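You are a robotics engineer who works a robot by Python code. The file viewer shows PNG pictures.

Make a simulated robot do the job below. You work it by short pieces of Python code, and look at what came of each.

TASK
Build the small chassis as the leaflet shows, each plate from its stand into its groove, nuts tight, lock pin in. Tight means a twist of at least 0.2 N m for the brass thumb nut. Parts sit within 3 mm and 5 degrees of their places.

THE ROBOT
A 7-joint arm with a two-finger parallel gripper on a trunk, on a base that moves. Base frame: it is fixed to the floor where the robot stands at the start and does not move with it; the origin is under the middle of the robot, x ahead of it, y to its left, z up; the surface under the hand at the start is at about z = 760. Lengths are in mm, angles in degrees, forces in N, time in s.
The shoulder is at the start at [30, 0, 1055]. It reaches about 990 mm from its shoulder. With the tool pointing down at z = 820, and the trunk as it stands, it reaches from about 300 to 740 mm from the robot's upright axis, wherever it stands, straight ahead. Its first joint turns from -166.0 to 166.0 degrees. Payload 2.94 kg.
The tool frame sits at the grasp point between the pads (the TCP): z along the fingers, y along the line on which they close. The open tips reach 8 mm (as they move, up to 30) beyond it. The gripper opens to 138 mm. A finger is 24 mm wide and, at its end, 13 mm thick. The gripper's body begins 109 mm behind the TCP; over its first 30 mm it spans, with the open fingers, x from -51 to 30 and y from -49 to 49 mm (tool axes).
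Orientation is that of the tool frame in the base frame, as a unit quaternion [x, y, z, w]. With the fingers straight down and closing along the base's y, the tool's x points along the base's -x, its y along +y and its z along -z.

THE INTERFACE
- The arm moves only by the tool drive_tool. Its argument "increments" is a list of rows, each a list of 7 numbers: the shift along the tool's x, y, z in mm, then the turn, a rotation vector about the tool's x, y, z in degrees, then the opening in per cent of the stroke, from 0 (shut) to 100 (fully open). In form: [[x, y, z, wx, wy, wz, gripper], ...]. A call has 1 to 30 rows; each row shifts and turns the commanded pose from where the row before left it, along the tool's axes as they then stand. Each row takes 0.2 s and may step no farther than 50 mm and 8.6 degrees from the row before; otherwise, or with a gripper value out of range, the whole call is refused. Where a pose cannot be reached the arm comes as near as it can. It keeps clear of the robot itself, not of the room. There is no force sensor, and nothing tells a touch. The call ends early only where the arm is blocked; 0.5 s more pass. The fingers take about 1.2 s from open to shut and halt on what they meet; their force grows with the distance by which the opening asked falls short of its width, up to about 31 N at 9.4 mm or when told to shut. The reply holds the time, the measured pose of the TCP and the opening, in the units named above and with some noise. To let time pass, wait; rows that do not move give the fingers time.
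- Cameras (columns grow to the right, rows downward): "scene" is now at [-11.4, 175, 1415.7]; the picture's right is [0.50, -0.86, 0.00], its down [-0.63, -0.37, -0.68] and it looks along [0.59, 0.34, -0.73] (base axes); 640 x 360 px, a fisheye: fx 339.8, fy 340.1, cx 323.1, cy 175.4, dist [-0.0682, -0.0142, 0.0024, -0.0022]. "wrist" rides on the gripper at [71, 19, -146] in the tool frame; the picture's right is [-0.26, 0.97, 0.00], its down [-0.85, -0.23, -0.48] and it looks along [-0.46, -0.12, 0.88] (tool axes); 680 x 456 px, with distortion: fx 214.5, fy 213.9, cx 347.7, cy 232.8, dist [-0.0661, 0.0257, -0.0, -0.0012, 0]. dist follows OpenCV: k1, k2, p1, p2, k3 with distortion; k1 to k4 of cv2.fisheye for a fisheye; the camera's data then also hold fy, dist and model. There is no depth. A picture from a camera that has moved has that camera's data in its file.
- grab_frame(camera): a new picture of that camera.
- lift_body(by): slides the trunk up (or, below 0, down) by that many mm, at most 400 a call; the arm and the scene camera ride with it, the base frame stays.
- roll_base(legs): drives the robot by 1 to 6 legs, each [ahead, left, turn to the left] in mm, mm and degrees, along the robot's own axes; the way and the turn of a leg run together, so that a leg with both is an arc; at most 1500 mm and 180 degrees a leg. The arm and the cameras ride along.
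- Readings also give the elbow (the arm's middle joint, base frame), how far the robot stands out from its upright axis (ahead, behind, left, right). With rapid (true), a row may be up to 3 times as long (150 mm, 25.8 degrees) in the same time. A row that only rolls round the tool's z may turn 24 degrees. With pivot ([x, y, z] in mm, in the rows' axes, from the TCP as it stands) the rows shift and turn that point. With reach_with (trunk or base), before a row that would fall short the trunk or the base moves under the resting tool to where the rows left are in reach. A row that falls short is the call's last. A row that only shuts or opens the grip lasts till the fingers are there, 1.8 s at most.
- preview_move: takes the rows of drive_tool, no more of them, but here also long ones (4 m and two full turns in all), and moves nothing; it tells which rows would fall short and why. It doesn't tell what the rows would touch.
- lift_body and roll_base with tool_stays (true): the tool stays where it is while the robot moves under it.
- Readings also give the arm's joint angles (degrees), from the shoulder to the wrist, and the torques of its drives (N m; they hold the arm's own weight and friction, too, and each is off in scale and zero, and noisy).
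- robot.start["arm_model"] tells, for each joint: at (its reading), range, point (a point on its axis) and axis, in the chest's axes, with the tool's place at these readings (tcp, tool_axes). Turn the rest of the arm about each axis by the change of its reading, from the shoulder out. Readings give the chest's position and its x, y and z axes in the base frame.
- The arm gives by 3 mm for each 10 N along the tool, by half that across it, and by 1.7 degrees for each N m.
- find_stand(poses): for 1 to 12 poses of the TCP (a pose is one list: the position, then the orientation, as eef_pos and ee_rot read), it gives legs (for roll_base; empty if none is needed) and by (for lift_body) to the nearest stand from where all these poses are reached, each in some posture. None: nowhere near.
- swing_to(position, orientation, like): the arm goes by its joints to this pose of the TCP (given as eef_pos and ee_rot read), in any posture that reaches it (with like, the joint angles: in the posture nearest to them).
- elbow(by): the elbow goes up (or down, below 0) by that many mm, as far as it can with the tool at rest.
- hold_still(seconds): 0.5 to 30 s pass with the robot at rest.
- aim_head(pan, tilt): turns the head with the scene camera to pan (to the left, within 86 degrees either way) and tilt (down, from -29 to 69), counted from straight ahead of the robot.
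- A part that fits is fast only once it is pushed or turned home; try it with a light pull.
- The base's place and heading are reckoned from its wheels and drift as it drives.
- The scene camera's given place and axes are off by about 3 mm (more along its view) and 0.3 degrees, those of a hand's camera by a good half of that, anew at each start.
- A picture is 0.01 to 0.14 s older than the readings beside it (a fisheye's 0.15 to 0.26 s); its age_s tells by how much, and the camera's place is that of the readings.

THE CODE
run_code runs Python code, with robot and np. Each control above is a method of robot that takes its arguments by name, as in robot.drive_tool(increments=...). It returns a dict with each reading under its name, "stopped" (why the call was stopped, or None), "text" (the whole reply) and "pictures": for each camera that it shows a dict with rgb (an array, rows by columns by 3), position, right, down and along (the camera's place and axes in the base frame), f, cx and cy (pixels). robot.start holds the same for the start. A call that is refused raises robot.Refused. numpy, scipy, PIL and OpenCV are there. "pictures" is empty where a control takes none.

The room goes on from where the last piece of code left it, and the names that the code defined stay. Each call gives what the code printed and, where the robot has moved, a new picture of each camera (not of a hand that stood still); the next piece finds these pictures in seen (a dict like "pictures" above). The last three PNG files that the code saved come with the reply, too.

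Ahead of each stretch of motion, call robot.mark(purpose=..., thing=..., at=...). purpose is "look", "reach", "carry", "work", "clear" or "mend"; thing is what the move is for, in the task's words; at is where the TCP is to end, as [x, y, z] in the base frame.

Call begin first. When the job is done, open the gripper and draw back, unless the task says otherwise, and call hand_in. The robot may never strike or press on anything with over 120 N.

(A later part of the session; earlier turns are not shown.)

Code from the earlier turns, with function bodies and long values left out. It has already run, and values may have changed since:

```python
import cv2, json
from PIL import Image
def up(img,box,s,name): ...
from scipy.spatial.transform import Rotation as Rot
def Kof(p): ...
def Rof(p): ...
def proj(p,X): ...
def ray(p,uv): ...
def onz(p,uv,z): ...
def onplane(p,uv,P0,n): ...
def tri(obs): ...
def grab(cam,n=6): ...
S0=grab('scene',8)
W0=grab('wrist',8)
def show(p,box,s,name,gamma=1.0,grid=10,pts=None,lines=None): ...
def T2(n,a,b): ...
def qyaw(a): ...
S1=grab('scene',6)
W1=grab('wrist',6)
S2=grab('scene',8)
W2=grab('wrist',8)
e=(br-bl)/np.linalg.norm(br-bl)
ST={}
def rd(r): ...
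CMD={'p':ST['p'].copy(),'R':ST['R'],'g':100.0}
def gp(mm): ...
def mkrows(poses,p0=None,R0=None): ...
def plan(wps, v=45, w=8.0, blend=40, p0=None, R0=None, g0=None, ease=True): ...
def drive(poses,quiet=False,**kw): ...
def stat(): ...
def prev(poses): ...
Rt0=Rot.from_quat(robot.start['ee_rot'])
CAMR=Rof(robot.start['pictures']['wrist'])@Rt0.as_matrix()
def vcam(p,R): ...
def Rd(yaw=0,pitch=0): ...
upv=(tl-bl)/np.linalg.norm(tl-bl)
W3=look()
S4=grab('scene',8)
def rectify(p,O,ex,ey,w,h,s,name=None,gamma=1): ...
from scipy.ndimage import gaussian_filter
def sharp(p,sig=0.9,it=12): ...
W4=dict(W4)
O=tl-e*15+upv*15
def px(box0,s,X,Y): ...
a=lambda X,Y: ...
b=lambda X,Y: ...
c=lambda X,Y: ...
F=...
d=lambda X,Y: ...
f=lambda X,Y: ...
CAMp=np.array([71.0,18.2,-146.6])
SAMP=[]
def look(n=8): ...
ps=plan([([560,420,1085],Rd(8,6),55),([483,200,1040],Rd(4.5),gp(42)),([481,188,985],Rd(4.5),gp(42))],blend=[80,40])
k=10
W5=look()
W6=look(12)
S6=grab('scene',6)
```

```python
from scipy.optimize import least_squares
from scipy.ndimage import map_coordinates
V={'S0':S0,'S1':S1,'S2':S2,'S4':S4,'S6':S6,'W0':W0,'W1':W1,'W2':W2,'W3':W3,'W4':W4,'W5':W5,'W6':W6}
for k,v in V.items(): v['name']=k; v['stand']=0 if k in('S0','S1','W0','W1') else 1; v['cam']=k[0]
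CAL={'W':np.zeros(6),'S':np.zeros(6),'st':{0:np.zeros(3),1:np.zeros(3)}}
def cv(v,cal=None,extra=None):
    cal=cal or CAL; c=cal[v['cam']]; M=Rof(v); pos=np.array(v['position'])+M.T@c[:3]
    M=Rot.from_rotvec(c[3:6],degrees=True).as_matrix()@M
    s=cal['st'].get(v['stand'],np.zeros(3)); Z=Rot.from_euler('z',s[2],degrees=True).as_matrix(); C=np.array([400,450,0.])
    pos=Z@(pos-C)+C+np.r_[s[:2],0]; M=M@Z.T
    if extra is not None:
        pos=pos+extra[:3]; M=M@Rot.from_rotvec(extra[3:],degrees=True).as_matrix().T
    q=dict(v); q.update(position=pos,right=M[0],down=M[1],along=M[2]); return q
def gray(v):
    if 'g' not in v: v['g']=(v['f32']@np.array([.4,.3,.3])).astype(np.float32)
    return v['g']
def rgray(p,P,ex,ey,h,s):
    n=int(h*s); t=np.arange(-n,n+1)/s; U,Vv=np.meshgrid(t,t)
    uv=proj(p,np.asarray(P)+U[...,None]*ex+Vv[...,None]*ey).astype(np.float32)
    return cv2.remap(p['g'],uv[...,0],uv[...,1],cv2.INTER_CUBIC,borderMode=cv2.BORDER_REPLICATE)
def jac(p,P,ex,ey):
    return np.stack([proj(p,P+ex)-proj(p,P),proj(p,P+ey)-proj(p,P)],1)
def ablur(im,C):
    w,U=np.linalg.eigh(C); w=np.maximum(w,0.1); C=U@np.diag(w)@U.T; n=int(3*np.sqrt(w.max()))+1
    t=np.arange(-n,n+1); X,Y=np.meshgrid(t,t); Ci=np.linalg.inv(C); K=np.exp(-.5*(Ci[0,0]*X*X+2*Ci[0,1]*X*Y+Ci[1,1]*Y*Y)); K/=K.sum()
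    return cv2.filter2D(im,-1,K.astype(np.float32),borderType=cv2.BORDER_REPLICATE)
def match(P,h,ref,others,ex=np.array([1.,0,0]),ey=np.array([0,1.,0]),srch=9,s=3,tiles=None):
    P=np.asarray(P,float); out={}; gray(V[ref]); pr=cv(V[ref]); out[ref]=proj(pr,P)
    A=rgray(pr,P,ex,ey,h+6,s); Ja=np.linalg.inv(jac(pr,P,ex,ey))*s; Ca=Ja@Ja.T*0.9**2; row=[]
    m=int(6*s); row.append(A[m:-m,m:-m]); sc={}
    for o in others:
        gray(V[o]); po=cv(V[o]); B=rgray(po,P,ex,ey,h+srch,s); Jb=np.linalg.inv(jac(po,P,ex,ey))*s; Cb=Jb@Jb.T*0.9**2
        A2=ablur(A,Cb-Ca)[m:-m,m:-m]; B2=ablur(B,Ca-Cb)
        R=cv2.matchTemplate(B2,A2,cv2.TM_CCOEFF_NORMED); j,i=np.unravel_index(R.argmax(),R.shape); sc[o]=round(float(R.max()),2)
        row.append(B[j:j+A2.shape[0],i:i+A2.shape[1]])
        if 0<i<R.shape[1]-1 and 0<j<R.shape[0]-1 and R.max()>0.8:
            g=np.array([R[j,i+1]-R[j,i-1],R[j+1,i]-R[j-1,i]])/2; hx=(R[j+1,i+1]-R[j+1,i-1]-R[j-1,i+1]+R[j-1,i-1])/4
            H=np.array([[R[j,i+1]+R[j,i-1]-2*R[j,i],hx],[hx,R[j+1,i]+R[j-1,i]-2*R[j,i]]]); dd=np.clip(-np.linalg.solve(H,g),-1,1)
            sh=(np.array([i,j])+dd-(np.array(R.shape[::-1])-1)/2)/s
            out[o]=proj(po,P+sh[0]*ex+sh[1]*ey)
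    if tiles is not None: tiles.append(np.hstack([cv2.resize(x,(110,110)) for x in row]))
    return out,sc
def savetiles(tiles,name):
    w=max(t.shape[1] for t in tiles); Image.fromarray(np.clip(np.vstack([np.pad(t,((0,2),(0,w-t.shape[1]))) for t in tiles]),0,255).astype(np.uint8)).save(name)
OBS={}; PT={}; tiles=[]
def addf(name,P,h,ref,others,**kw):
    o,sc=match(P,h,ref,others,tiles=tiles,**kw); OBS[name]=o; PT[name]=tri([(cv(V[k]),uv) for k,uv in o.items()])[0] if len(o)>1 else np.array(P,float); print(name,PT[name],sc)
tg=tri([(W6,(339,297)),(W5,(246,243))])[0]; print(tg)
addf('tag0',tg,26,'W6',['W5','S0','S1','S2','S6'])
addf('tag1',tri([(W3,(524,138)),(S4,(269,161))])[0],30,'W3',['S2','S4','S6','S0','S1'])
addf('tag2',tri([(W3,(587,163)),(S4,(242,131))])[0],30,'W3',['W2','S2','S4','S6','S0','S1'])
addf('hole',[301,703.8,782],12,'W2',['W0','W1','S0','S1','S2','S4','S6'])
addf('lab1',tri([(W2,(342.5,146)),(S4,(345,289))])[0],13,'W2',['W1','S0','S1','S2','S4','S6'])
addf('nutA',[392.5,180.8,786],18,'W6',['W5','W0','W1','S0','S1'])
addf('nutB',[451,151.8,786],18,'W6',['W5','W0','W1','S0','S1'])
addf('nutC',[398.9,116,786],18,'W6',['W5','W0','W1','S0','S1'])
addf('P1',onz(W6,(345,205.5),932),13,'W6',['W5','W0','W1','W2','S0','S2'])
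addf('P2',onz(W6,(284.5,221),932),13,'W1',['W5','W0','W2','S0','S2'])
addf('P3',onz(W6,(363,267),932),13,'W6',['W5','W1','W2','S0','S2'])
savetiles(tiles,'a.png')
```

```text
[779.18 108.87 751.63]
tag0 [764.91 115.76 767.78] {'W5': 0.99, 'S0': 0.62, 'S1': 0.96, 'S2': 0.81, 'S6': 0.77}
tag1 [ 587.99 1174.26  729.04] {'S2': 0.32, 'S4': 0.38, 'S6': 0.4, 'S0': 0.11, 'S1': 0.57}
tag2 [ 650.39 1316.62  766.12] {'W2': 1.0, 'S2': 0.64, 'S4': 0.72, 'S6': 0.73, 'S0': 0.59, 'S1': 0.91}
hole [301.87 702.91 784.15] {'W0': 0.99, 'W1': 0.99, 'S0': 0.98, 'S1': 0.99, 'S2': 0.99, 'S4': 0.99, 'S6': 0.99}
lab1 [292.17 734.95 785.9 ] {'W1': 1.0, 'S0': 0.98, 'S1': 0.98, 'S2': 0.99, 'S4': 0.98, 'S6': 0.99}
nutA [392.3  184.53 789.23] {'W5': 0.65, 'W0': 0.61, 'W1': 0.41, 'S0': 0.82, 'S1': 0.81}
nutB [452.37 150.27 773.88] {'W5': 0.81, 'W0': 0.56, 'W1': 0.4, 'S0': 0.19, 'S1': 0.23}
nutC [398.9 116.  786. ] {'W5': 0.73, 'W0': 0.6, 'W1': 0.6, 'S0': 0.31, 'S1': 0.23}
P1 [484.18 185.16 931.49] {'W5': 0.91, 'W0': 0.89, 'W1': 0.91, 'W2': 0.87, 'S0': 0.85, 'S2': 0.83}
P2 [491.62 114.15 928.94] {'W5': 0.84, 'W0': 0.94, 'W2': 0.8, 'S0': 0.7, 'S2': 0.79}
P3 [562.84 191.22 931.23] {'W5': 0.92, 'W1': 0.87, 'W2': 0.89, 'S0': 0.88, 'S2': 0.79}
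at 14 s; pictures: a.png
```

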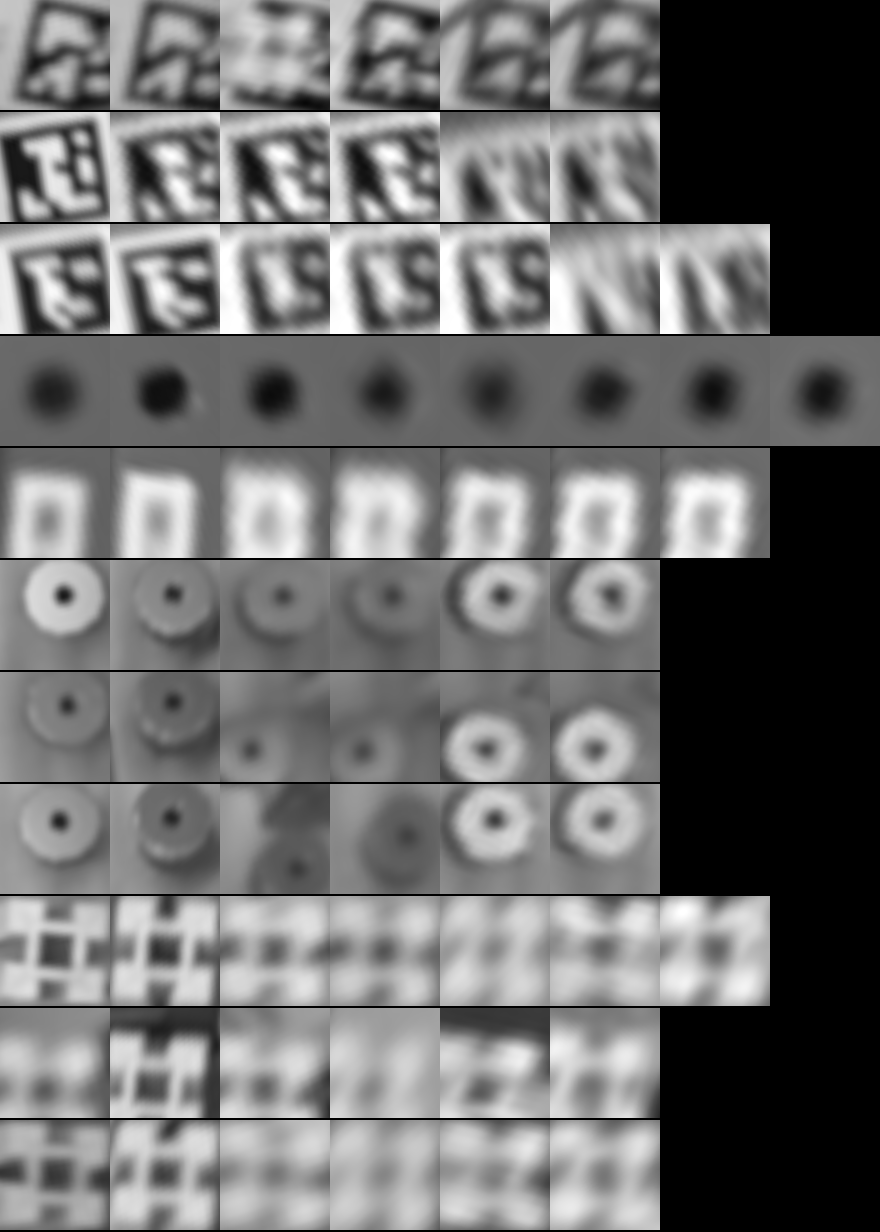

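```python
def spot(v,uv,r=3,sig=1.0,dark=True):
    g=gray(v); u0,v0=int(round(uv[0])),int(round(uv[1])); m=r+8
    gp_=np.pad(g,m,mode='edge'); c=gp_[v0:v0+2*m+1,u0:u0+2*m+1]
    L=gaussian_filter(c,sig)-gaussian_filter(c,sig*1.8); L=-L if dark else L
    Lu=cv2.resize(L,None,fx=20,fy=20,interpolation=cv2.INTER_CUBIC); a=(m-r)*20; Ls=Lu[a:-a,a:-a]; j,i=np.unravel_index(Ls.argmax(),Ls.shape)
    return np.array([u0-m+(i+a+.5)/20-.5,v0-m+(j+a+.5)/20-.5])
def addspot(name,P,views,r=3,**kw):
    OBS[name]={k:spot(V[k],proj(cv(V[k]),P) if not isinstance(views,dict) else views[k],r,**kw) for k in views}; PT[name],e_=tri([(cv(V[k]),uv) for k,uv in OBS[name].items()]); print(name,PT[name],e_)
addspot('nutA',None,dict(W6=(330,112),W5=(188,60.5),W0=(301.5,222),W1=(310,204),S0=(415.5,252.5)))
addspot('nutB',None,dict(W6=(319,158),W5=(191,107),W0=(298.3,250.5),W1=(306.5,229),S0=(436,237)))
addspot('nutC',None,dict(W6=(288,125),W5=(151.5,70.5),W0=(272.3,231.8),W1=(285,212.5),S0=(442.3,262)))
tiles=[]
addf('tag0',onz(W6,(339,297),760),26,'W6',['W5','S1'],srch=14)
addf('tag1',onz(W3,(524,138),760),30,'W3',['S2','S4','S6','S0','S1'],srch=20)
addf('tag2',onz(W3,(587,163),760),30,'W3',['W2','S2','S4','S6','S0','S1'],srch=20)
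addf('P2',onz(W6,(284.5,221),932),13,'W5',['W1','W0','W2','S0','S2'])
addf('kitlab',onz(W6,(283,23),770),45,'W6',['W0','W1','W2','S0','S1'],srch=12)
lf=lambda X,Y:O+e*X/3.4-upv*Y/3.4
kw=dict(ex=e,ey=-upv,srch=14,s=2)
addf('L11',lf(225,900),36,'W4',['W1','W2','W3','W5','S0','S1','S4','S6'],**kw)
addf('L12',lf(490,900),36,'W4',['W0','W1','W2','W3','W5','S0','S1','S4','S6'],**kw)
addf('L14',lf(1020,900),38,'W4',['W2','W3','S2','S4','S6'],**kw)
addf('L15',lf(1295,900),40,'W4',['W2','S2','S4','S6'],**kw)
addf('L3',lf(760,310),38,'W4',['W1','W3','W5','W6','S0','S1','S6'],**kw)
addf('L8',lf(760,610),38,'W4',['W0','W3','W5','W6','S0','S1','S2','S4','S6'],**kw)
addf('L5',lf(1300,340),36,'W4',['W3','S2','S6'],**kw)
savetiles(tiles,'a.png')
def BA(stands=(1,),viewsig=(0.25,0.04),verbose=True,skip=()):
    names=[n for n in OBS if len(OBS[n])>1 and n not in skip]; vs=sorted({k for n in names for k in OBS[n]}); free=[s for s in CAL['st'] if s!=1]
    def unpack(x):
        cal={'W':x[:6],'S':x[6:12],'st':{1:np.zeros(3)}}; i=12
        for s in free: cal['st'][s]=x[i:i+3]; i+=3
        ex={k:x[i+6*j:i+6*j+6] for j,k in enumerate(vs)}; i+=6*len(vs)
        return cal,ex,x[i:].reshape(-1,3)
    idx={k:[i for i,n in enumerate(names) if k in OBS[n]] for k in vs}; uvs={k:np.array([OBS[names[i]][k] for i in idx[k]]) for k in vs}
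    def res(x,split=False):
        cal,ex,P=unpack(x); out={k:proj(cv(V[k],cal,ex[k]),P[idx[k]])-uvs[k] for k in vs}
        if split: return out
        r_=np.concatenate([out[k].ravel()/(0.15 if k[0]=='W' else 0.25) for k in vs]); r_=np.sign(r_)*np.sqrt(4*np.log1p(r_**2/4))
        pri=[cal['W']/np.array([1.5,1.5,2.5,.2,.2,.2]),cal['S']/np.array([3,3,5,.3,.3,.3])]+[cal['st'][s]/np.array([10,10,1]) for s in free]+[ex[k]/np.repeat(viewsig,3) for k in vs]
        return np.concatenate([r_]+pri)
    x0=np.concatenate([CAL['W'],CAL['S']]+[CAL['st'][s] for s in free]+[np.zeros(6*len(vs))]+[PT[n] for n in names])
    s=least_squares(res,x0,max_nfev=40); cal,ex,P=unpack(s.x); sd=np.sqrt(np.diag(np.linalg.inv(s.jac.T@s.jac)))
    CAL.update(cal)
    for n,p_ in zip(names,P): PT[n]=p_
    print('W',cal['W'],'+-',sd[:6]); print('S',cal['S'],'+-',sd[6:12]); print(cal['st'])
    if verbose:
        o=res(s.x,True)
        for k in vs: print(k,ex[k],{names[i]:np.round(r_,1).tolist() for i,r_ in zip(idx[k],o[k])})
        print({n:PT[n].round(1).tolist() for n in names})
    return ex
EX=BA()
```

```text
nutA [395.08 178.48 783.62] [array([ 2.8, -0.7]), array([ 0.5, -0.2]), array([-0.5,  0.9]), array([-0.8,  0.9]), array([0. , 1.2])]
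nutB [455.18 148.55 784.29] [array([ 2.5, -0.7]), array([ 0.1, -0.1]), array([-0.3,  0.9]), array([-0.5,  0.7]), array([0.1, 1.3])]
nutC [400.06 113.86 783.69] [array([ 2.8, -0.7]), array([ 0. , -0.2]), array([-0.6,  1.1]), array([-0.6,  1. ]), array([-0.2,  1.4])]
tag0 [767.14 114.68 767.74] {'W5': 0.99, 'S1': 0.96}
tag1 [ 573.04 1140.83  766.35] {'S2': 0.96, 'S4': 0.97, 'S6': 0.97, 'S0': 0.94, 'S1': 0.93}
tag2 [ 655.85 1325.7   764.63] {'W2': 1.0, 'S2': 0.97, 'S4': 0.97, 'S6': 0.97, 'S0': 0.95, 'S1': 0.94}
P2 [487.35 115.97 930.91] {'W1': 0.83, 'W0': 0.83, 'W2': 0.82, 'S0': 0.91, 'S2': 0.79}
kitlab [283.41 143.04 773.26] {'W0': 0.96, 'W1': 0.94, 'W2': 0.83, 'S0': 0.92, 'S1': 0.92}
L11 [720.09 897.19 808.89] {'W1': 1.0, 'W2': 1.0, 'W3': 0.99, 'W5': 1.0, 'S0': 0.99, 'S1': 0.99, 'S4': 0.99, 'S6': 0.99}
L12 [727.07 817.08 810.74] {'W0': 0.99, 'W1': 0.8, 'W2': 0.99, 'W3': 0.99, 'W5': 1.0, 'S0': 0.99, 'S1': 0.98, 'S4': 0.99, 'S6': 0.99}
L14 [741.61 659.25 815.25] {'W2': 1.0, 'W3': 1.0, 'S2': 0.93, 'S4': 0.99, 'S6': 0.99}
L15 [749.47 578.75 817.16] {'W2': 0.99, 'S2': 0.98, 'S4': 0.99, 'S6': 0.99}
L3 [820.2  745.25 964.39] {'W1': 0.96, 'W3': 0.9, 'W5': 0.95, 'W6': 0.07, 'S0': 0.95, 'S1': 0.95, 'S6': 0.96}
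L8 [778.03 741.   886.92] {'W0': 1.0, 'W3': 1.0, 'W5': 1.0, 'W6': 0.33, 'S0': 0.99, 'S1': 0.99, 'S2': 0.99, 'S4': 0.99, 'S6': 0.99}
L5 [831.47 585.51 959.22] {'W3': 0.97, 'S2': 0.97, 'S6': 0.97}
W [ 1.32  1.19 -1.2   0.06  0.05  0.05] +- [1.17 1.09 1.   0.06 0.05 0.04]
S [ 0.49 -0.47 -0.4   0.08  0.05 -0.35] +- [1.39 1.26 1.21 0.08 0.05 0.05]
{1: array([0., 0., 0.]), 0: array([-0.42, -5.1 ,  0.19])}
S0 [-0.02 -0.04 -0.05 -0.01  0.01 -0.01] {'tag1': [-0.0, -0.0], 'tag2': [-0.1, -0.0], 'hole': [0.2, 0.2], 'lab1': [0.1, -0.0], 'nutA': [-0.2, -0.0], 'nutB': [-0.1, -0.0], 'nutC': [-0.3, 0.2], 'P1': [0.1, 0.0], 'P2': [0.1, 0.0], 'P3': [-0.1, -0.1], 'kitlab': [0.1, -0.1], 'L11': [-0.0, 0.1], 'L12': [0.0, 0.1], 'L3': [0.0, -0.2], 'L8': [0.1, -0.1]}
S1 [ 0.03 -0.05  0.12  0.01 -0.04 -0.01] {'tag0': [0.1, -0.1], 'tag1': [-0.0, 0.1], 'tag2': [-0.2, -0.1], 'hole': [-0.2, -0.0], 'lab1': [-0.1, -0.1], 'kitlab': [0.2, 0.1], 'L11': [0.0, 0.1], 'L12': [0.1, -0.0], 'L3': [0.1, -0.2], 'L8': [0.1, -0.0]}
S2 [ 0.    0.12 -0.03  0.02  0.01  0.04] {'tag1': [0.1, 0.1], 'tag2': [-0.0, 0.1], 'hole': [-0.2, -0.1], 'lab1': [-0.1, -0.0], 'P1': [-0.0, -0.1], 'L14': [-0.2, 0.1], 'L15': [0.0, 0.0], 'L8': [-0.0, 0.0], 'L5': [0.0, -0.1]}
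S4 [ 0.01 -0.   -0.03 -0.01  0.01 -0.01] {'tag1': [0.0, 0.1], 'tag2': [-0.1, 0.0], 'hole': [-0.0, -0.2], 'lab1': [-0.0, -0.0], 'L11': [0.1, 0.1], 'L12': [0.0, 0.1], 'L14': [0.0, -0.1], 'L15': [-0.0, 0.0], 'L8': [0.0, 0.1]}
S6 [-0.01 -0.02 -0.   -0.01  0.01 -0.01] {'tag1': [-0.0, 0.0], 'tag2': [-0.1, -0.0], 'hole': [-0.0, -0.1], 'lab1': [-0.1, -0.0], 'L11': [0.1, 0.1], 'L12': [0.1, 0.1], 'L14': [0.0, -0.0], 'L15': [-0.0, 0.0], 'L3': [0.1, -0.1], 'L8': [0.0, 0.0], 'L5': [0.1, -0.0]}
W0 [-0.32  0.08  0.32  0.05  0.01  0.06] {'hole': [0.0, -0.0], 'nutA': [-0.1, -0.0], 'nutB': [0.0, -0.0], 'nutC': [-0.2, -0.0], 'P1': [0.0, -0.1], 'P2': [0.0, 0.1], 'kitlab': [-0.1, 0.0], 'L12': [0.1, 0.0], 'L8': [0.1, -0.0]}
W1 [ 0.31  0.01 -0.64 -0.06  0.02 -0.05] {'hole': [-0.1, 0.1], 'lab1': [-0.0, 0.0], 'nutA': [-0.1, 0.1], 'nutB': [0.2, -0.1], 'nutC': [0.0, 0.1], 'P1': [0.0, -0.2], 'P2': [0.1, -0.0], 'P3': [0.0, -0.1], 'kitlab': [0.1, 0.1], 'L11': [-0.0, 0.1], 'L12': [-1.1, -0.3], 'L3': [-0.1, 0.0]}
W2 [ 0.1   0.14 -0.11  0.08 -0.02  0.04] {'tag2': [-0.0, 0.1], 'hole': [-0.1, -0.0], 'lab1': [-0.1, -0.0], 'P1': [-0.1, 0.1], 'P2': [0.2, -0.2], 'P3': [-0.0, 0.1], 'kitlab': [1.6, -0.1], 'L11': [0.0, 0.0], 'L12': [0.0, 0.0], 'L14': [0.1, 0.0], 'L15': [0.1, -0.0]}
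W3 [ 0.05 -0.26  0.1  -0.04 -0.02 -0.06] {'tag1': [0.0, 0.0], 'tag2': [-0.0, 0.0], 'L11': [-0.0, 0.0], 'L12': [-0.1, 0.0], 'L14': [-0.0, -0.1], 'L3': [-0.0, 1.3], 'L8': [-0.1, -0.0], 'L5': [-0.0, 0.1]}
W4 [-0.16  0.34 -0.17  0.04  0.03  0.02] {'L11': [0.1, 0.0], 'L12': [0.0, 0.0], 'L14': [-0.0, 0.0], 'L15': [-0.0, 0.0], 'L3': [0.1, -0.3], 'L8': [0.1, 0.0], 'L5': [0.0, -0.0]}
W5 [ 0.11 -0.44  0.55 -0.1  -0.04 -0.  ] {'tag0': [0.0, -0.0], 'nutA': [0.0, -0.0], 'nutB': [-0.1, 0.1], 'nutC': [-0.0, 0.0], 'P1': [-0.0, 0.0], 'P2': [-0.1, 0.0], 'P3': [-0.0, 0.1], 'L11': [0.0, -0.0], 'L12': [0.0, 0.0], 'L3': [0.0, 0.1], 'L8': [-0.1, -0.0]}
W6 [-0.1   0.14 -0.05  0.02  0.02 -0.01] {'tag0': [-0.0, -0.0], 'nutA': [0.0, -0.0], 'nutB': [-0.0, -0.0], 'nutC': [0.1, 0.0], 'P1': [-0.0, 0.0], 'P3': [-0.0, -0.0], 'kitlab': [-0.0, -0.1]}
{'tag0': [772.2, 111.3, 763.6], 'tag1': [576.1, 1143.8, 762.6], 'tag2': [658.5, 1328.4, 763.2], 'hole': [303.0, 704.3, 778.1], 'lab1': [293.7, 736.8, 778.9], 'nutA': [396.0, 175.2, 783.1], 'nutB': [456.6, 145.1, 783.1], 'nutC': [401.0, 110.1, 782.5], 'P1': [486.2, 181.9, 929.5], 'P2': [490.5, 110.2, 929.0], 'P3': [565.8, 188.1, 929.8], 'kitlab': [284.7, 138.5, 769.2], 'L11': [722.9, 898.1, 806.1], 'L12': [730.1, 817.6, 807.7], 'L14': [744.0, 659.0, 811.5], 'L15': [751.3, 578.0, 812.7], 'L3': [824.6, 744.8, 962.8], 'L8': [780.5, 740.6, 884.5], 'L5': [834.1, 583.9, 956.6]}
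at 14 s; pictures: a.png
```

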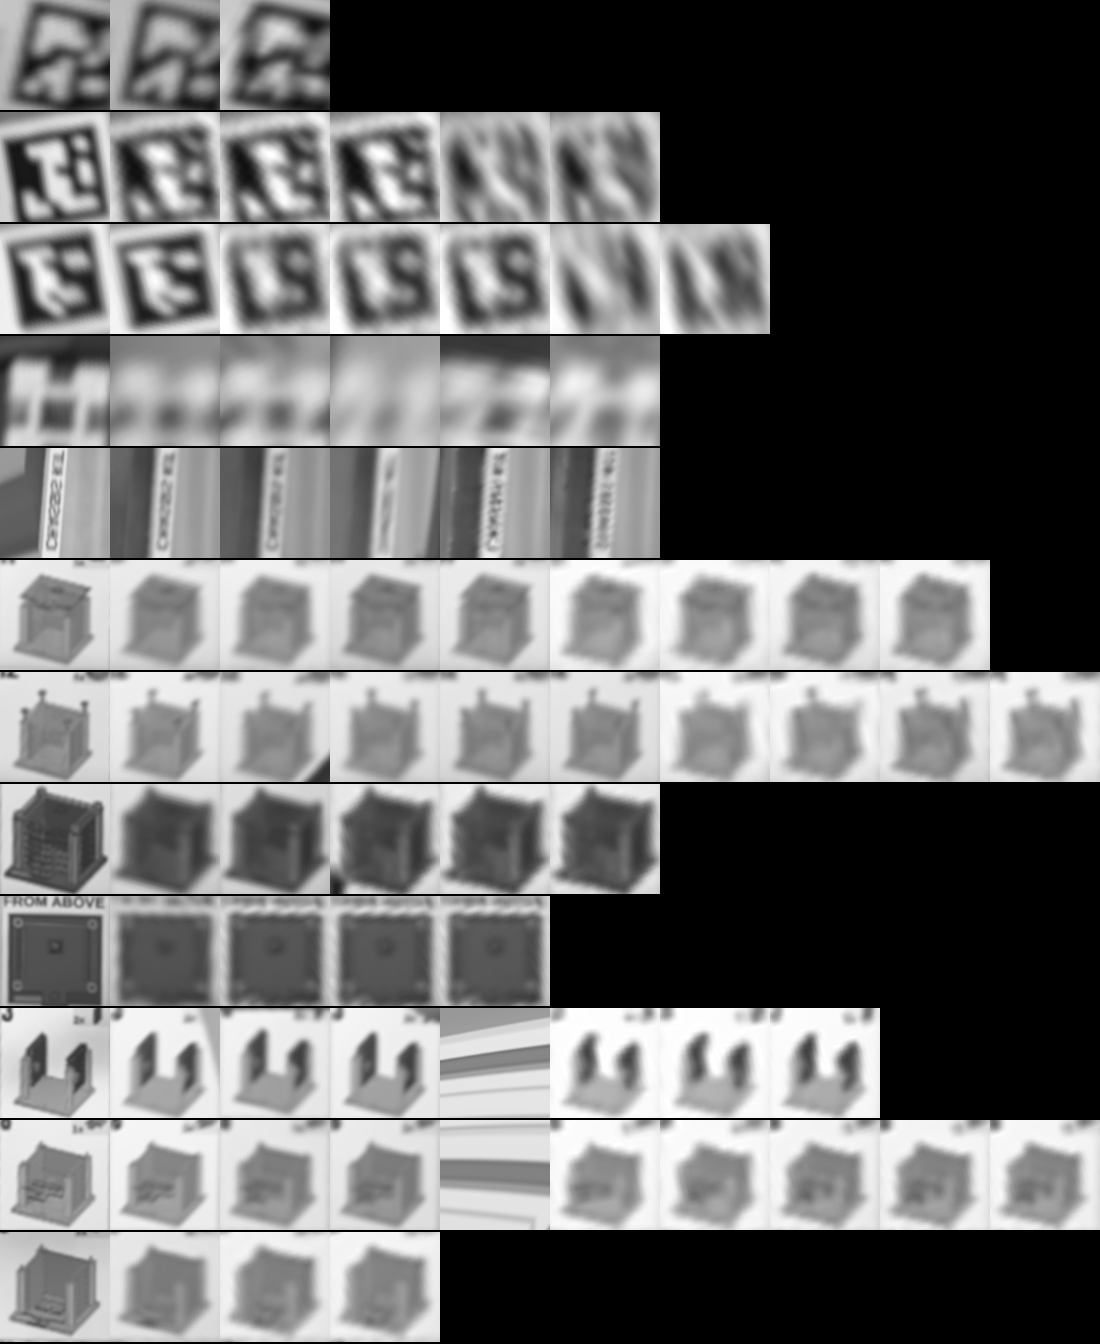

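```python
for n,k in [('L12','W1'),('kitlab','W2'),('L3','W3')]: OBS[n].pop(k)
EX=BA(viewsig=(0.5,0.09),verbose=False)
def cam(k): 
    return cv(V[k],None,EX.get(k))
def rview(p,C,ex,ey,hw,hh,s,name=None,gamma=1,grid=5,pts=None,lines=None,gain=1):
    # picture: right=ex, up=ey, centred on C, ticks in mm
    C=np.asarray(C,float); ex=np.asarray(ex,float); ey=np.asarray(ey,float)
    q=dict(p); q['f32']=p['f32']*gain
    im=rectify(q,C-ex*hw+ey*hh,ex,-ey,2*hw,2*hh,s,None,gamma).copy()
    T=lambda a,b:(int(round((a+hw)*s)),int(round((hh-b)*s)))
    if grid:
        for a in np.arange(-(hw//grid)*grid,hw,grid):
            x=T(a,0)[0]; cv2.line(im,(x,0),(x,6),(255,255,0),1); cv2.putText(im,'%d'%a,(x-8,18),cv2.FONT_HERSHEY_SIMPLEX,.38,(255,255,0),1)
        for b in np.arange(-(hh//grid)*grid,hh,grid):
            y=T(0,b)[1]; cv2.line(im,(0,y),(6,y),(255,255,0),1); cv2.putText(im,'%d'%b,(8,y+4),cv2.FONT_HERSHEY_SIMPLEX,.38,(255,255,0),1)
    n=np.cross(ex,ey)
    def to2(X):
        X=np.asarray(X,float); v=X-p['position']; X=p['position']+v*((C-p['position'])@n)/(v@n); return (X-C)@ex,(X-C)@ey
    if pts is not None:
        for X in pts: cv2.drawMarker(im,T(*to2(X)),(255,0,255),cv2.MARKER_CROSS,9,1)
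    if lines is not None:
        for L in lines:
            for A,B in zip(L[:-1],L[1:]): cv2.line(im,T(*to2(A)),T(*to2(B)),(0,255,255),1,cv2.LINE_AA)
    if name: Image.fromarray(im).save(name)
    return im
def axes(yaw):
    a=np.radians(yaw); return np.array([np.cos(a),np.sin(a),0]),np.array([-np.sin(a),np.cos(a),0]),np.array([0,0,1.])
def hs(ims,name):
    h=max(i.shape[0] for i in ims); Image.fromarray(np.hstack([np.pad(i,((0,h-i.shape[0]),(0,4),(0,0))) for i in ims])).save(name)
def vs_(ims,name):
    w=max(i.shape[1] for i in ims); Image.fromarray(np.vstack([np.pad(i,((0,4),(0,w-i.shape[1]),(0,0))) for i in ims])).save(name)
ax,ay,az=axes(4.5)
print(PT['P1'],PT['P2'],PT['P3'],EX['W6'])
hs([rview(sharp(cam('W6'),.9,10),PT['P1'],-ay,ax,20,20,14),rview(sharp(cam('W6'),.9,10),PT['P3'],-ay,ax,20,20,14),rview(sharp(cam('W6'),.9,10),onz(cam('W6'),(284.5,221),929.5),-ay,ax,20,20,14)],'a.png')
rview(sharp(cam('W5'),.9,10),[520,400,925],-ay,ax,190,110,4,'b.png',0.6,20);
rview(sharp(cam('W6'),.9,10),[520,400,925],-ay,ax,190,110,4,'c.png',0.6,20);
```

```text
W [ 0.97  0.83 -1.15  0.06  0.05  0.05] +- [1.26 1.2  1.44 0.1  0.08 0.07]
S [ 0.46 -0.15 -0.61  0.09  0.04 -0.35] +- [1.5  1.49 1.57 0.1  0.08 0.08]
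{1: array([0., 0., 0.]), 0: array([-0.58, -5.27,  0.2 ])}
[485.84 181.43 929.29] [490.14 109.75 928.82] [565.52 187.65 929.51] [-0.05  0.03 -0.07  0.02  0.02 -0.02]
at 14 s; pictures: a.png, b.png, c.png
```

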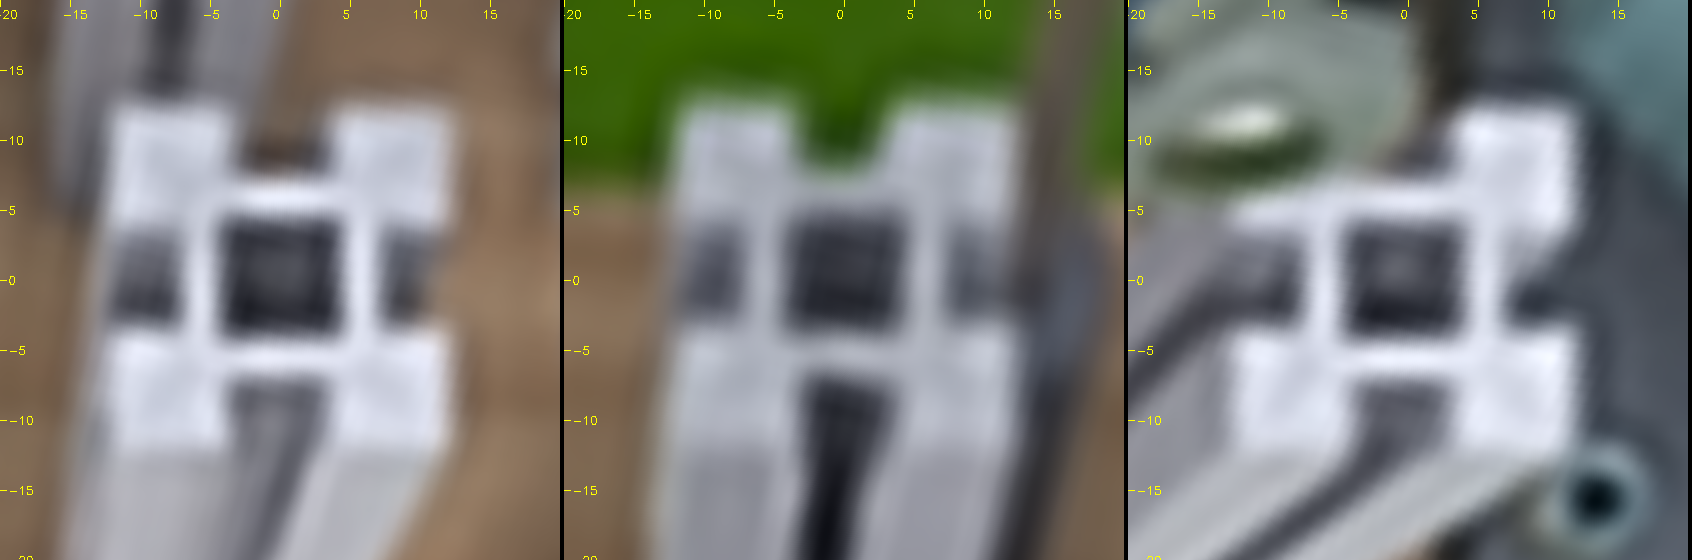

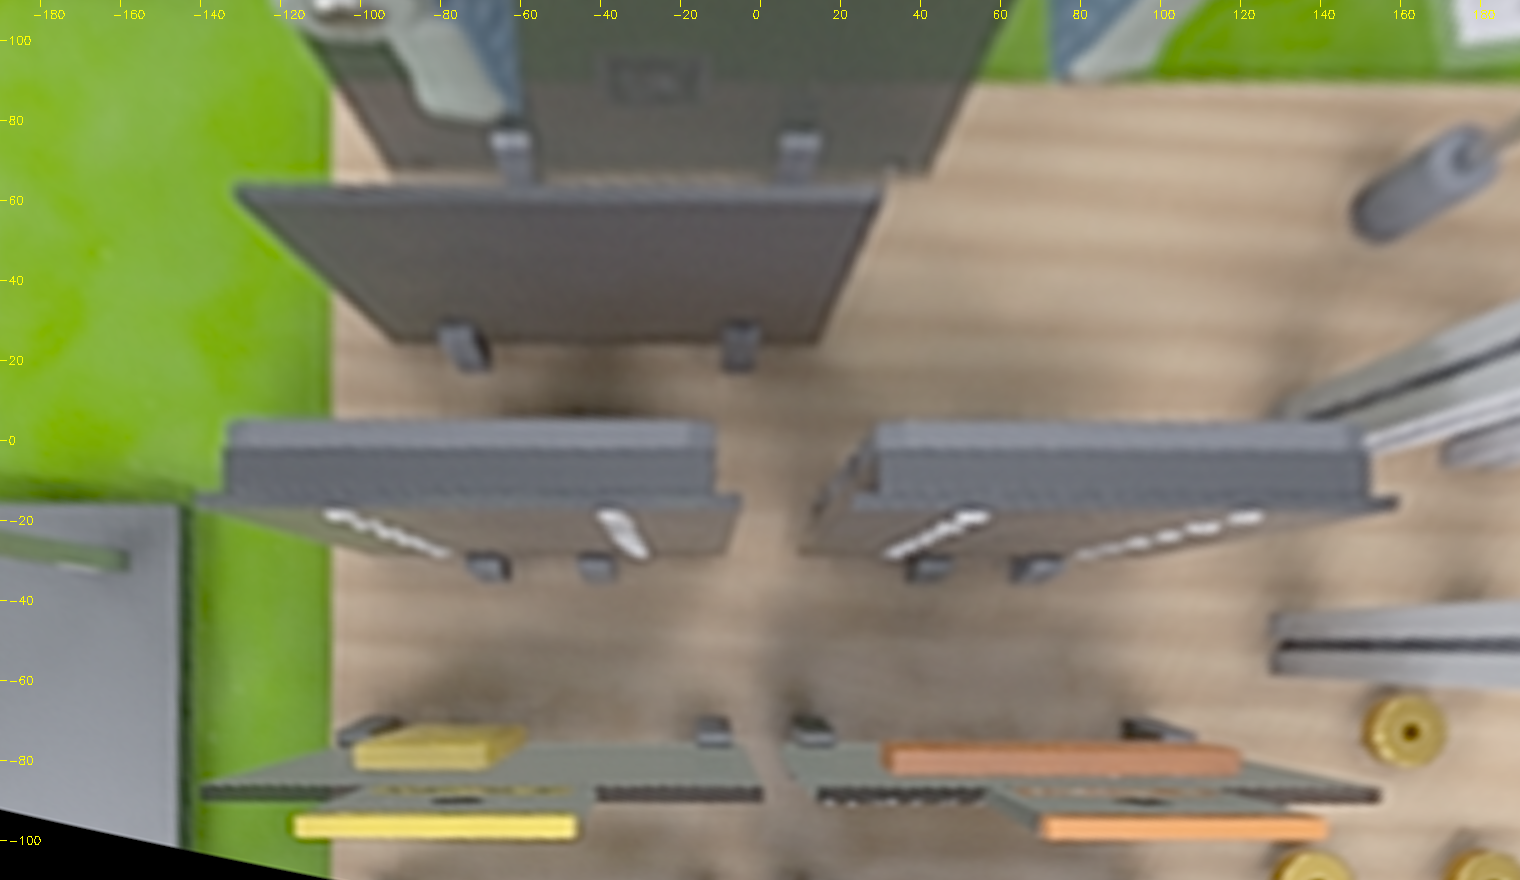

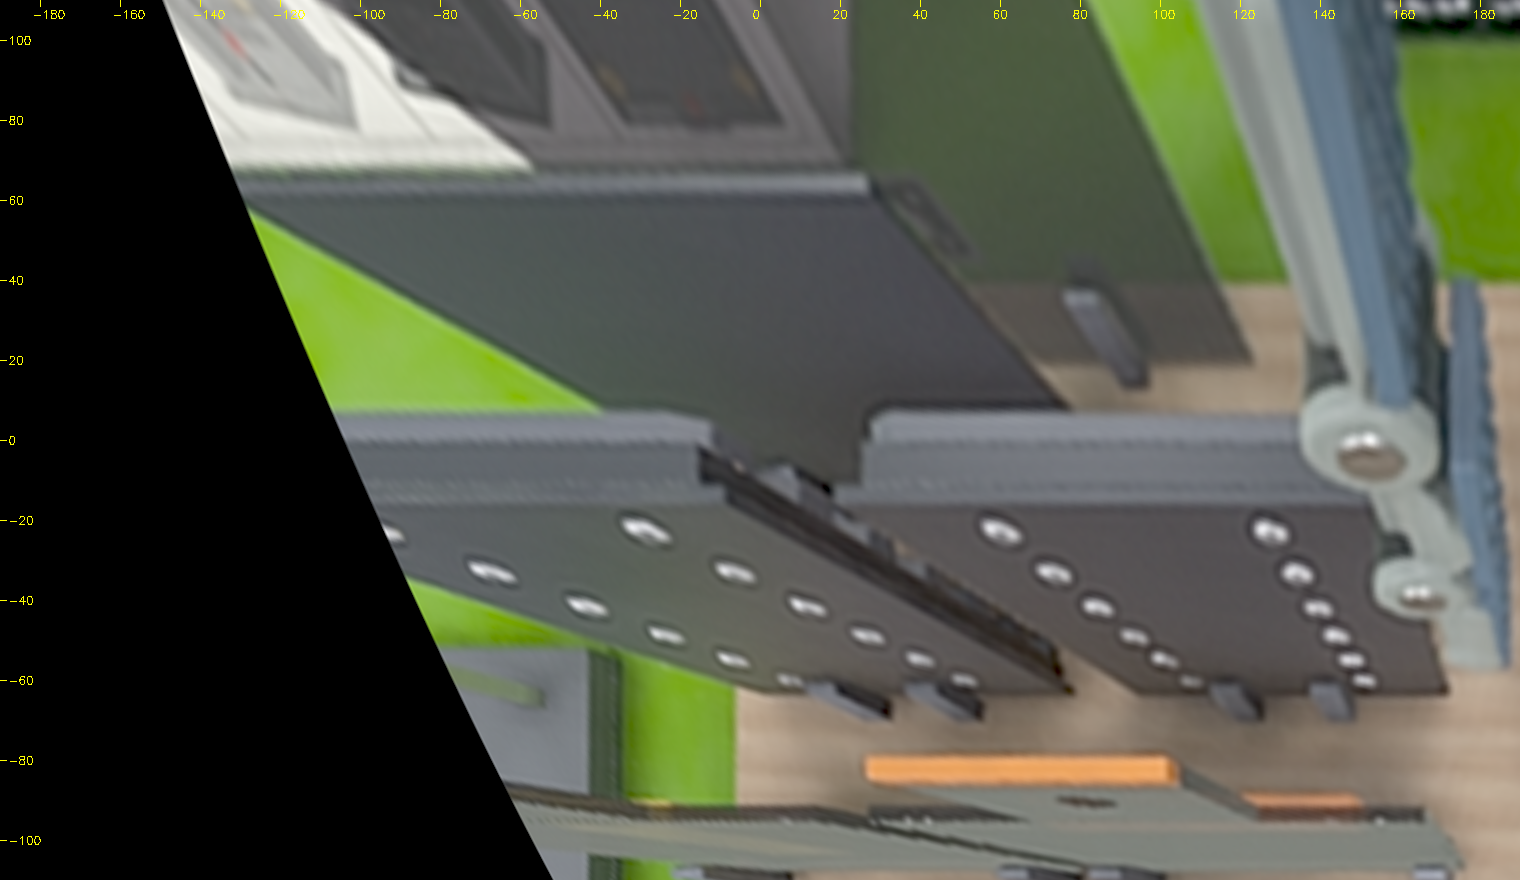

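```python
def tcam(v):
    # wrist camera in the tool frame (calibrated)
    q=dict(v); q.update(position=CAMp.copy(),right=CAMR[0],down=CAMR[1],along=CAMR[2],stand=1,cam='W'); return cv(q)
X_,Y_,Z_=np.eye(3)
ims=[rview(sharp(tcam(V[k]),.9,10),[12,0,-10],Y_,-Z_,90,50,8,None,0.8,10) for k in ['W6','W5']]
vs_(ims,'a.png')
# rods, seen on vertical planes
def rodview(k,P,hw=12,z0=765,z1=970,s=6):
    p=cam(k); v=np.r_[P[:2],0]-np.r_[p['position'][:2],0]; v/=np.linalg.norm(v); ex=np.cross(v,Z_)
    return rview(p,[P[0],P[1],(z0+z1)/2],ex,Z_,hw,(z1-z0)/2,s,None,1,10)
ROD={}
for n in ['FR','BR','BL','FL']:
    ROD[n]=tri([(cam(v['name']),uv) for v,uv in F['t'+n]])[0]; print(n,ROD[n],tri([(cam(v['name']),uv) for v,uv in F['b'+n]]))
hs([rodview(k,ROD[n]) for k,n in [('W1','FR'),('W1','BR'),('W0','BR'),('W5','BR'),('W2','FR'),('W2','BR'),('W2','BL'),('S6','FR'),('S6','BR'),('S6','BL'),('S6','FL')]],'b.png')
```

```text
FR [332.17 618.77 953.89] (array([332.83, 618.34, 771.84]), [array([-0., -0.]), array([-0.5,  0.5]), array([-0.4,  0. ])])
BR [482.26 630.11 954.27] (array([482.92, 629.61, 773.79]), [array([0.4, 0. ]), array([-0.6,  0.1]), array([-0.1,  0.1])])
BL [467.77 805.5  956.13] (array([467.86, 804.96, 777.84]), [array([-0.2,  0.3]), array([ 0.4, -0.2]), array([0. , 0.2])])
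FL [320.39 794.31 952.92] (array([320.62, 795.54, 769.78]), [array([ 0.1, -0.1]), array([0.1, 0. ])])
at 14 s; pictures: a.png, b.png
```

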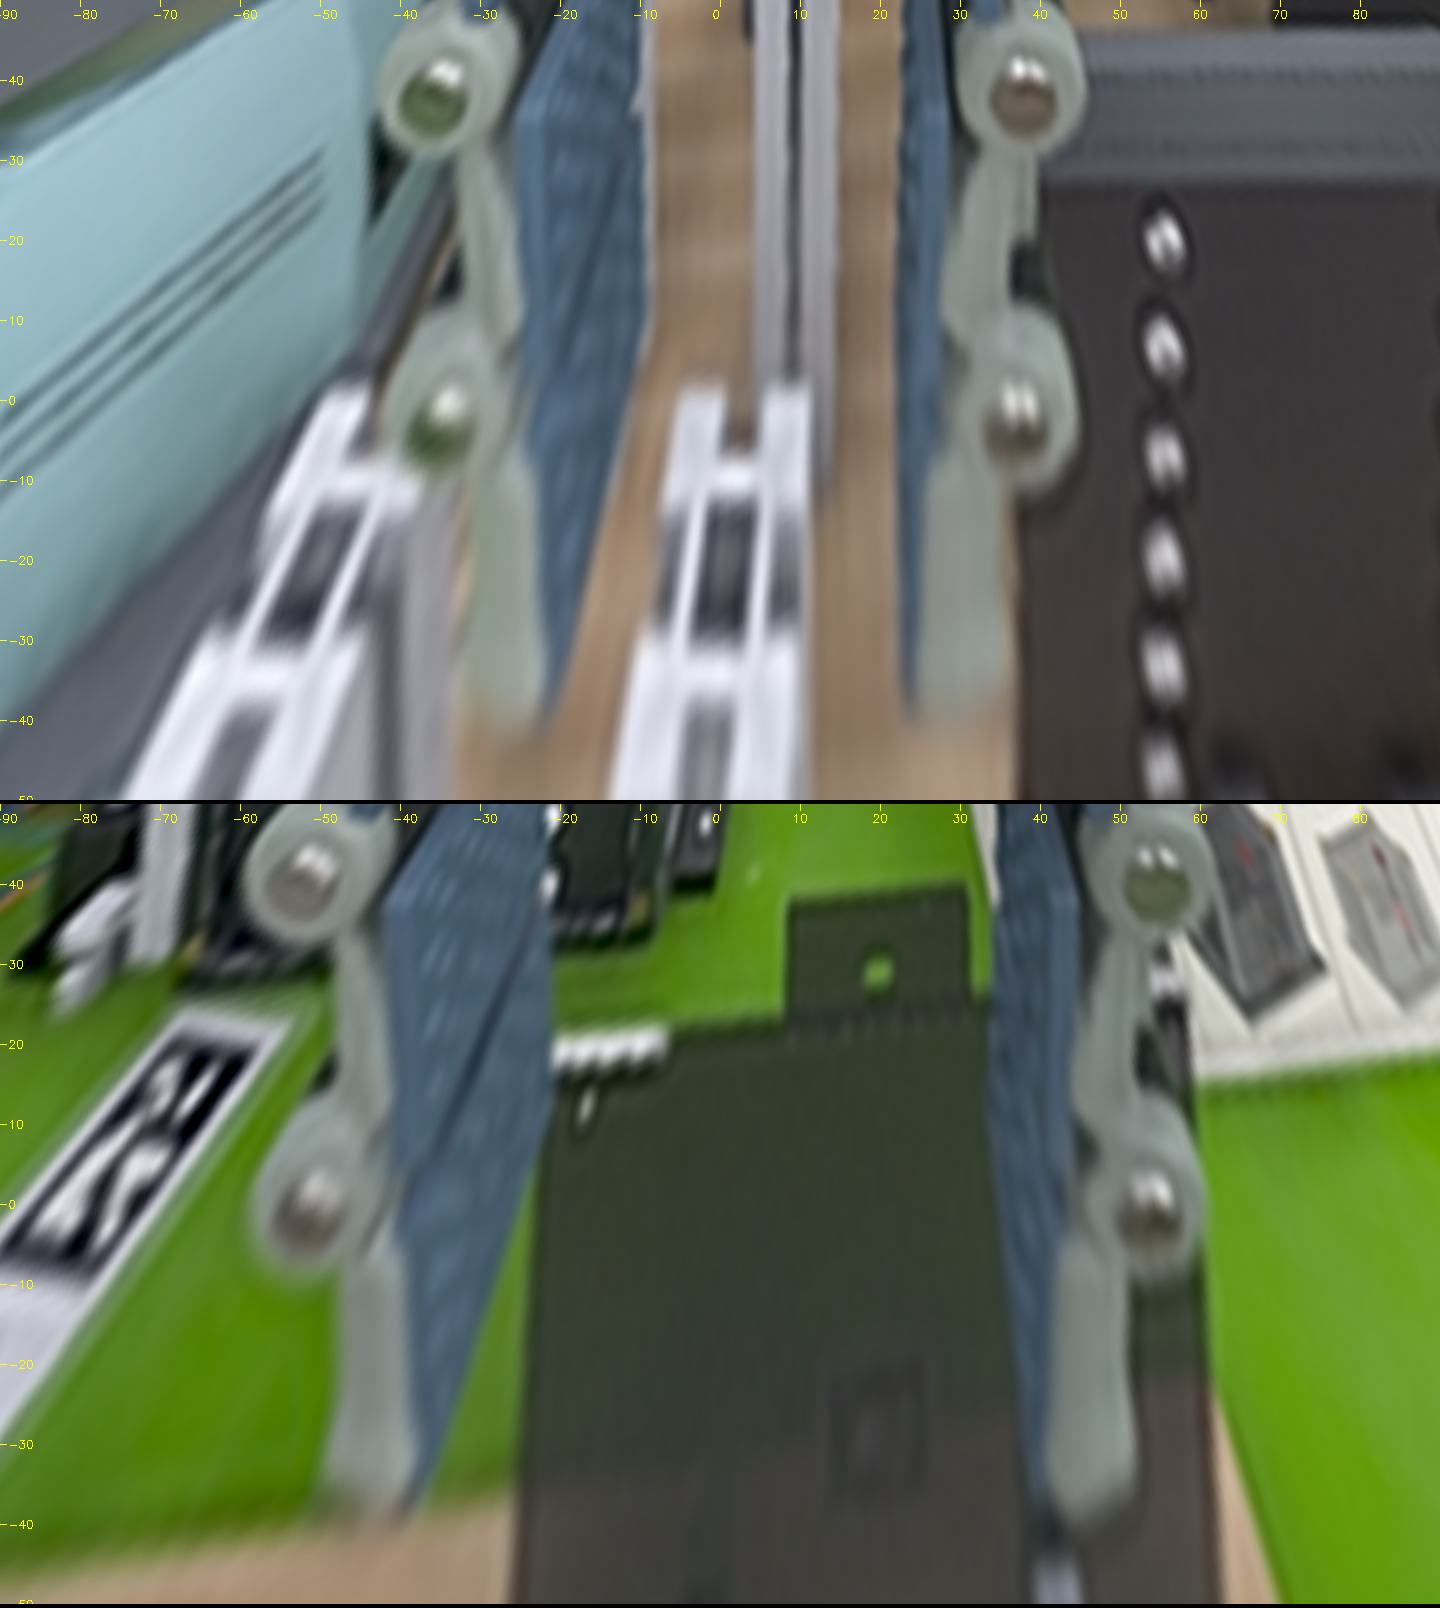

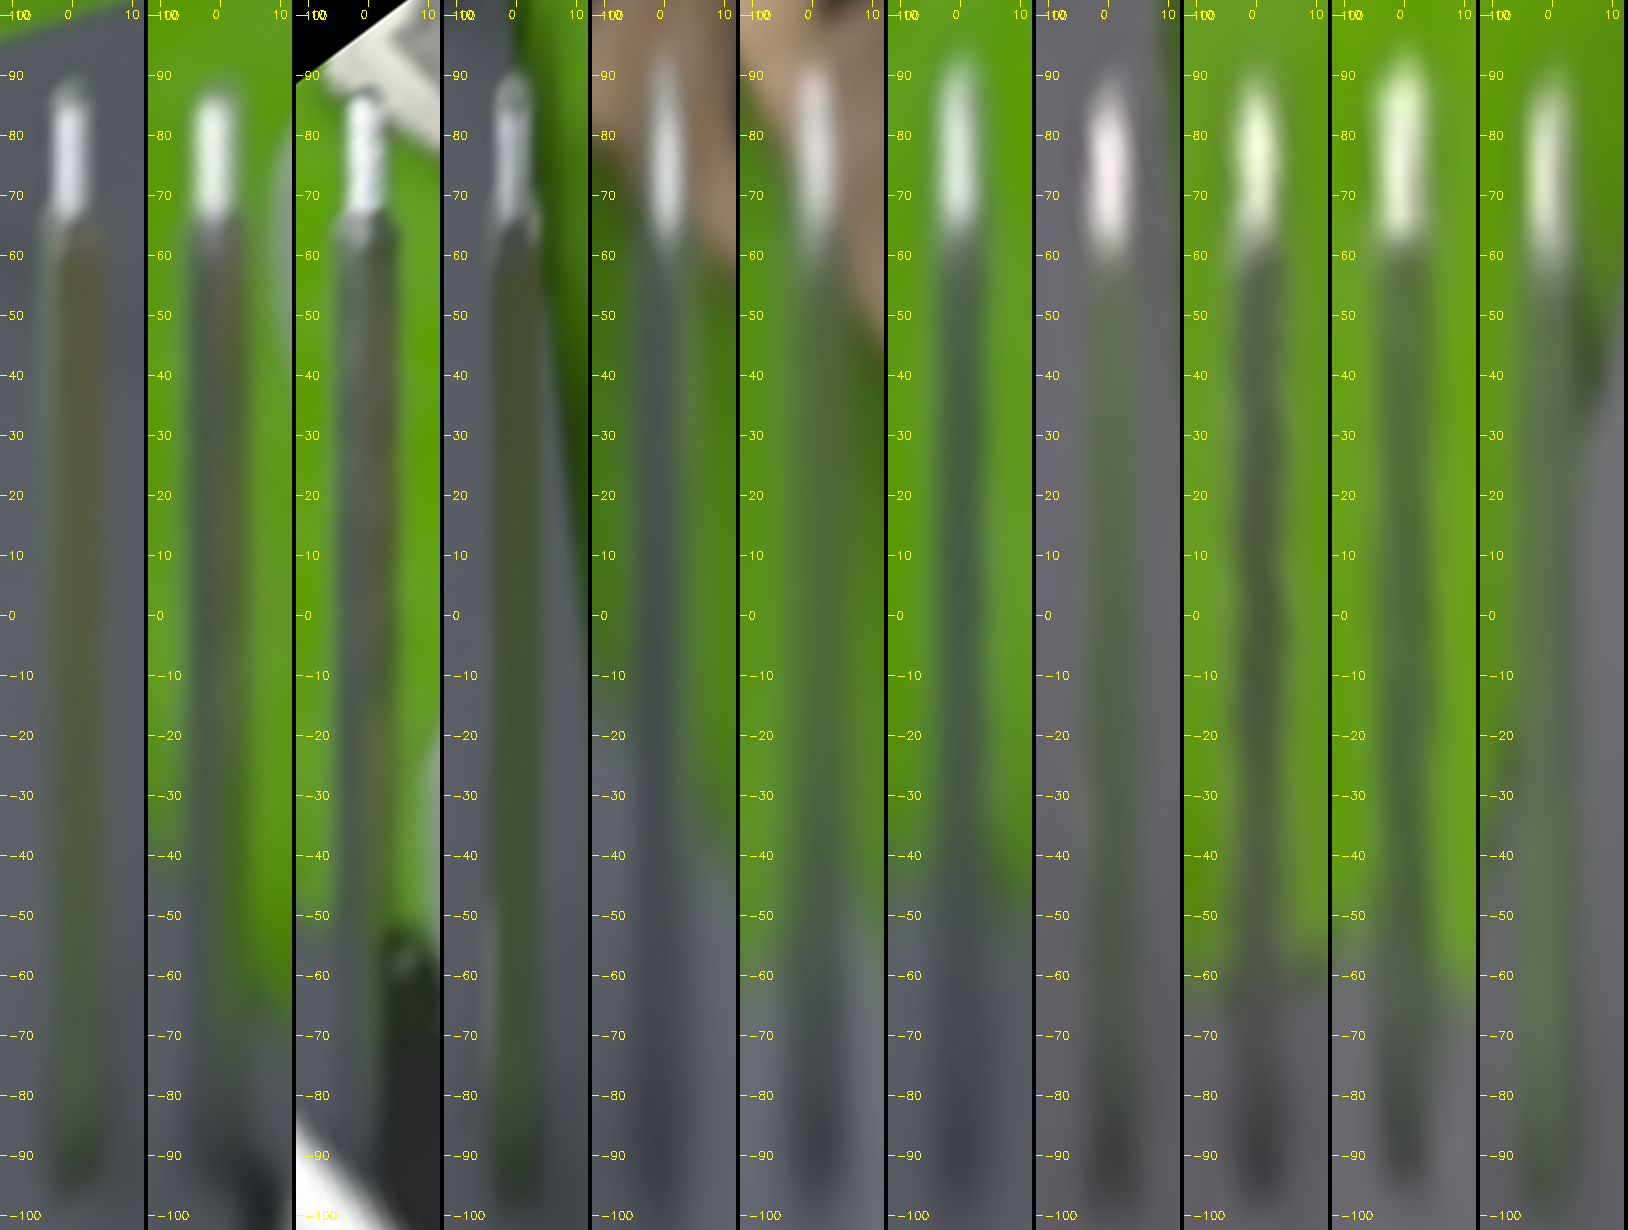

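```python
FIX=np.array([0,-1.3,0.])   # camera's place in the tool, corrected by the fingers' symmetry
def mount():
    t=tcam(W6); return t['position']+FIX,Rof(t)
def vtool(k):
    c=cam(k) if isinstance(k,str) else k; mp,mR=mount(); R=Rot.from_matrix(Rof(c).T@mR); return c['position']-R.apply(mp),R
def tc(v):
    mp,mR=mount(); q=dict(v); q.update(position=mp,right=mR[0],down=mR[1],along=mR[2]); return q
OFF={'p':np.zeros(3),'R':Rot.identity()}
def setoff(k):
    p,R=vtool(k); cp,cR=V[k]['cmd']; OFF['p']=p-cp; OFF['R']=R*cR.inv(); print('vis tool',p,'off',OFF['p'],OFF['R'].as_rotvec(degrees=True))
def C_(p,R,g=None,v=None):
    t=(None if p is None else np.asarray(p,float)-OFF['p'],None if R is None else OFF['R'].inv()*R,g)
    return t if v is None else t+(v,)
def grip(g,n=1):
    return drive([(CMD['p'].copy(),CMD['R'],float(g))]*n)
def reg(w,name,stand=None):
    w['name']=name; w['stand']=STAND if stand is None else stand; w['cam']=name[0]; V[name]=w; return w
STAND=1
setoff('W6')
tgt=np.array([485.9,181.3,926.5])
robot.mark(purpose='reach',thing='first post',at=tgt.tolist())
drive(plan([C_(tgt+[0,0,36],Rd(4.5),gp(40)),C_(tgt,Rd(4.5),gp(38))],v=22,blend=5))
reg(look(),'W7')
show(sharp(V['W7'],.9,10),(280,160,420,300),7,'a.png',1,10)
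```

```text
vis tool [481.2  186.51 983.88] off [ 0.2  -1.49 -1.12] [ 0.31 -0.32  0.14]
t 15.0 p [485.3 182.4 926.1] dp [-0.4  -0.39 -1.52] dR [0.18 0.02 0.34] gap 37.8 q [33.8, 38.6, 5.4, 95.3, -4.9, 46.5, -31.1] tq [0.19, -19.56, -0.08, -6.01, -0.01, -0.04, 0.0] chest [0.8, 447.8, 1155.3]
cam-tcp [485.4  182.36 926.76] d [-0.3  -0.43 -0.86] dR [ 0.18 -0.27  0.26]
at 15 s; pictures: scene, wrist, a.png
```

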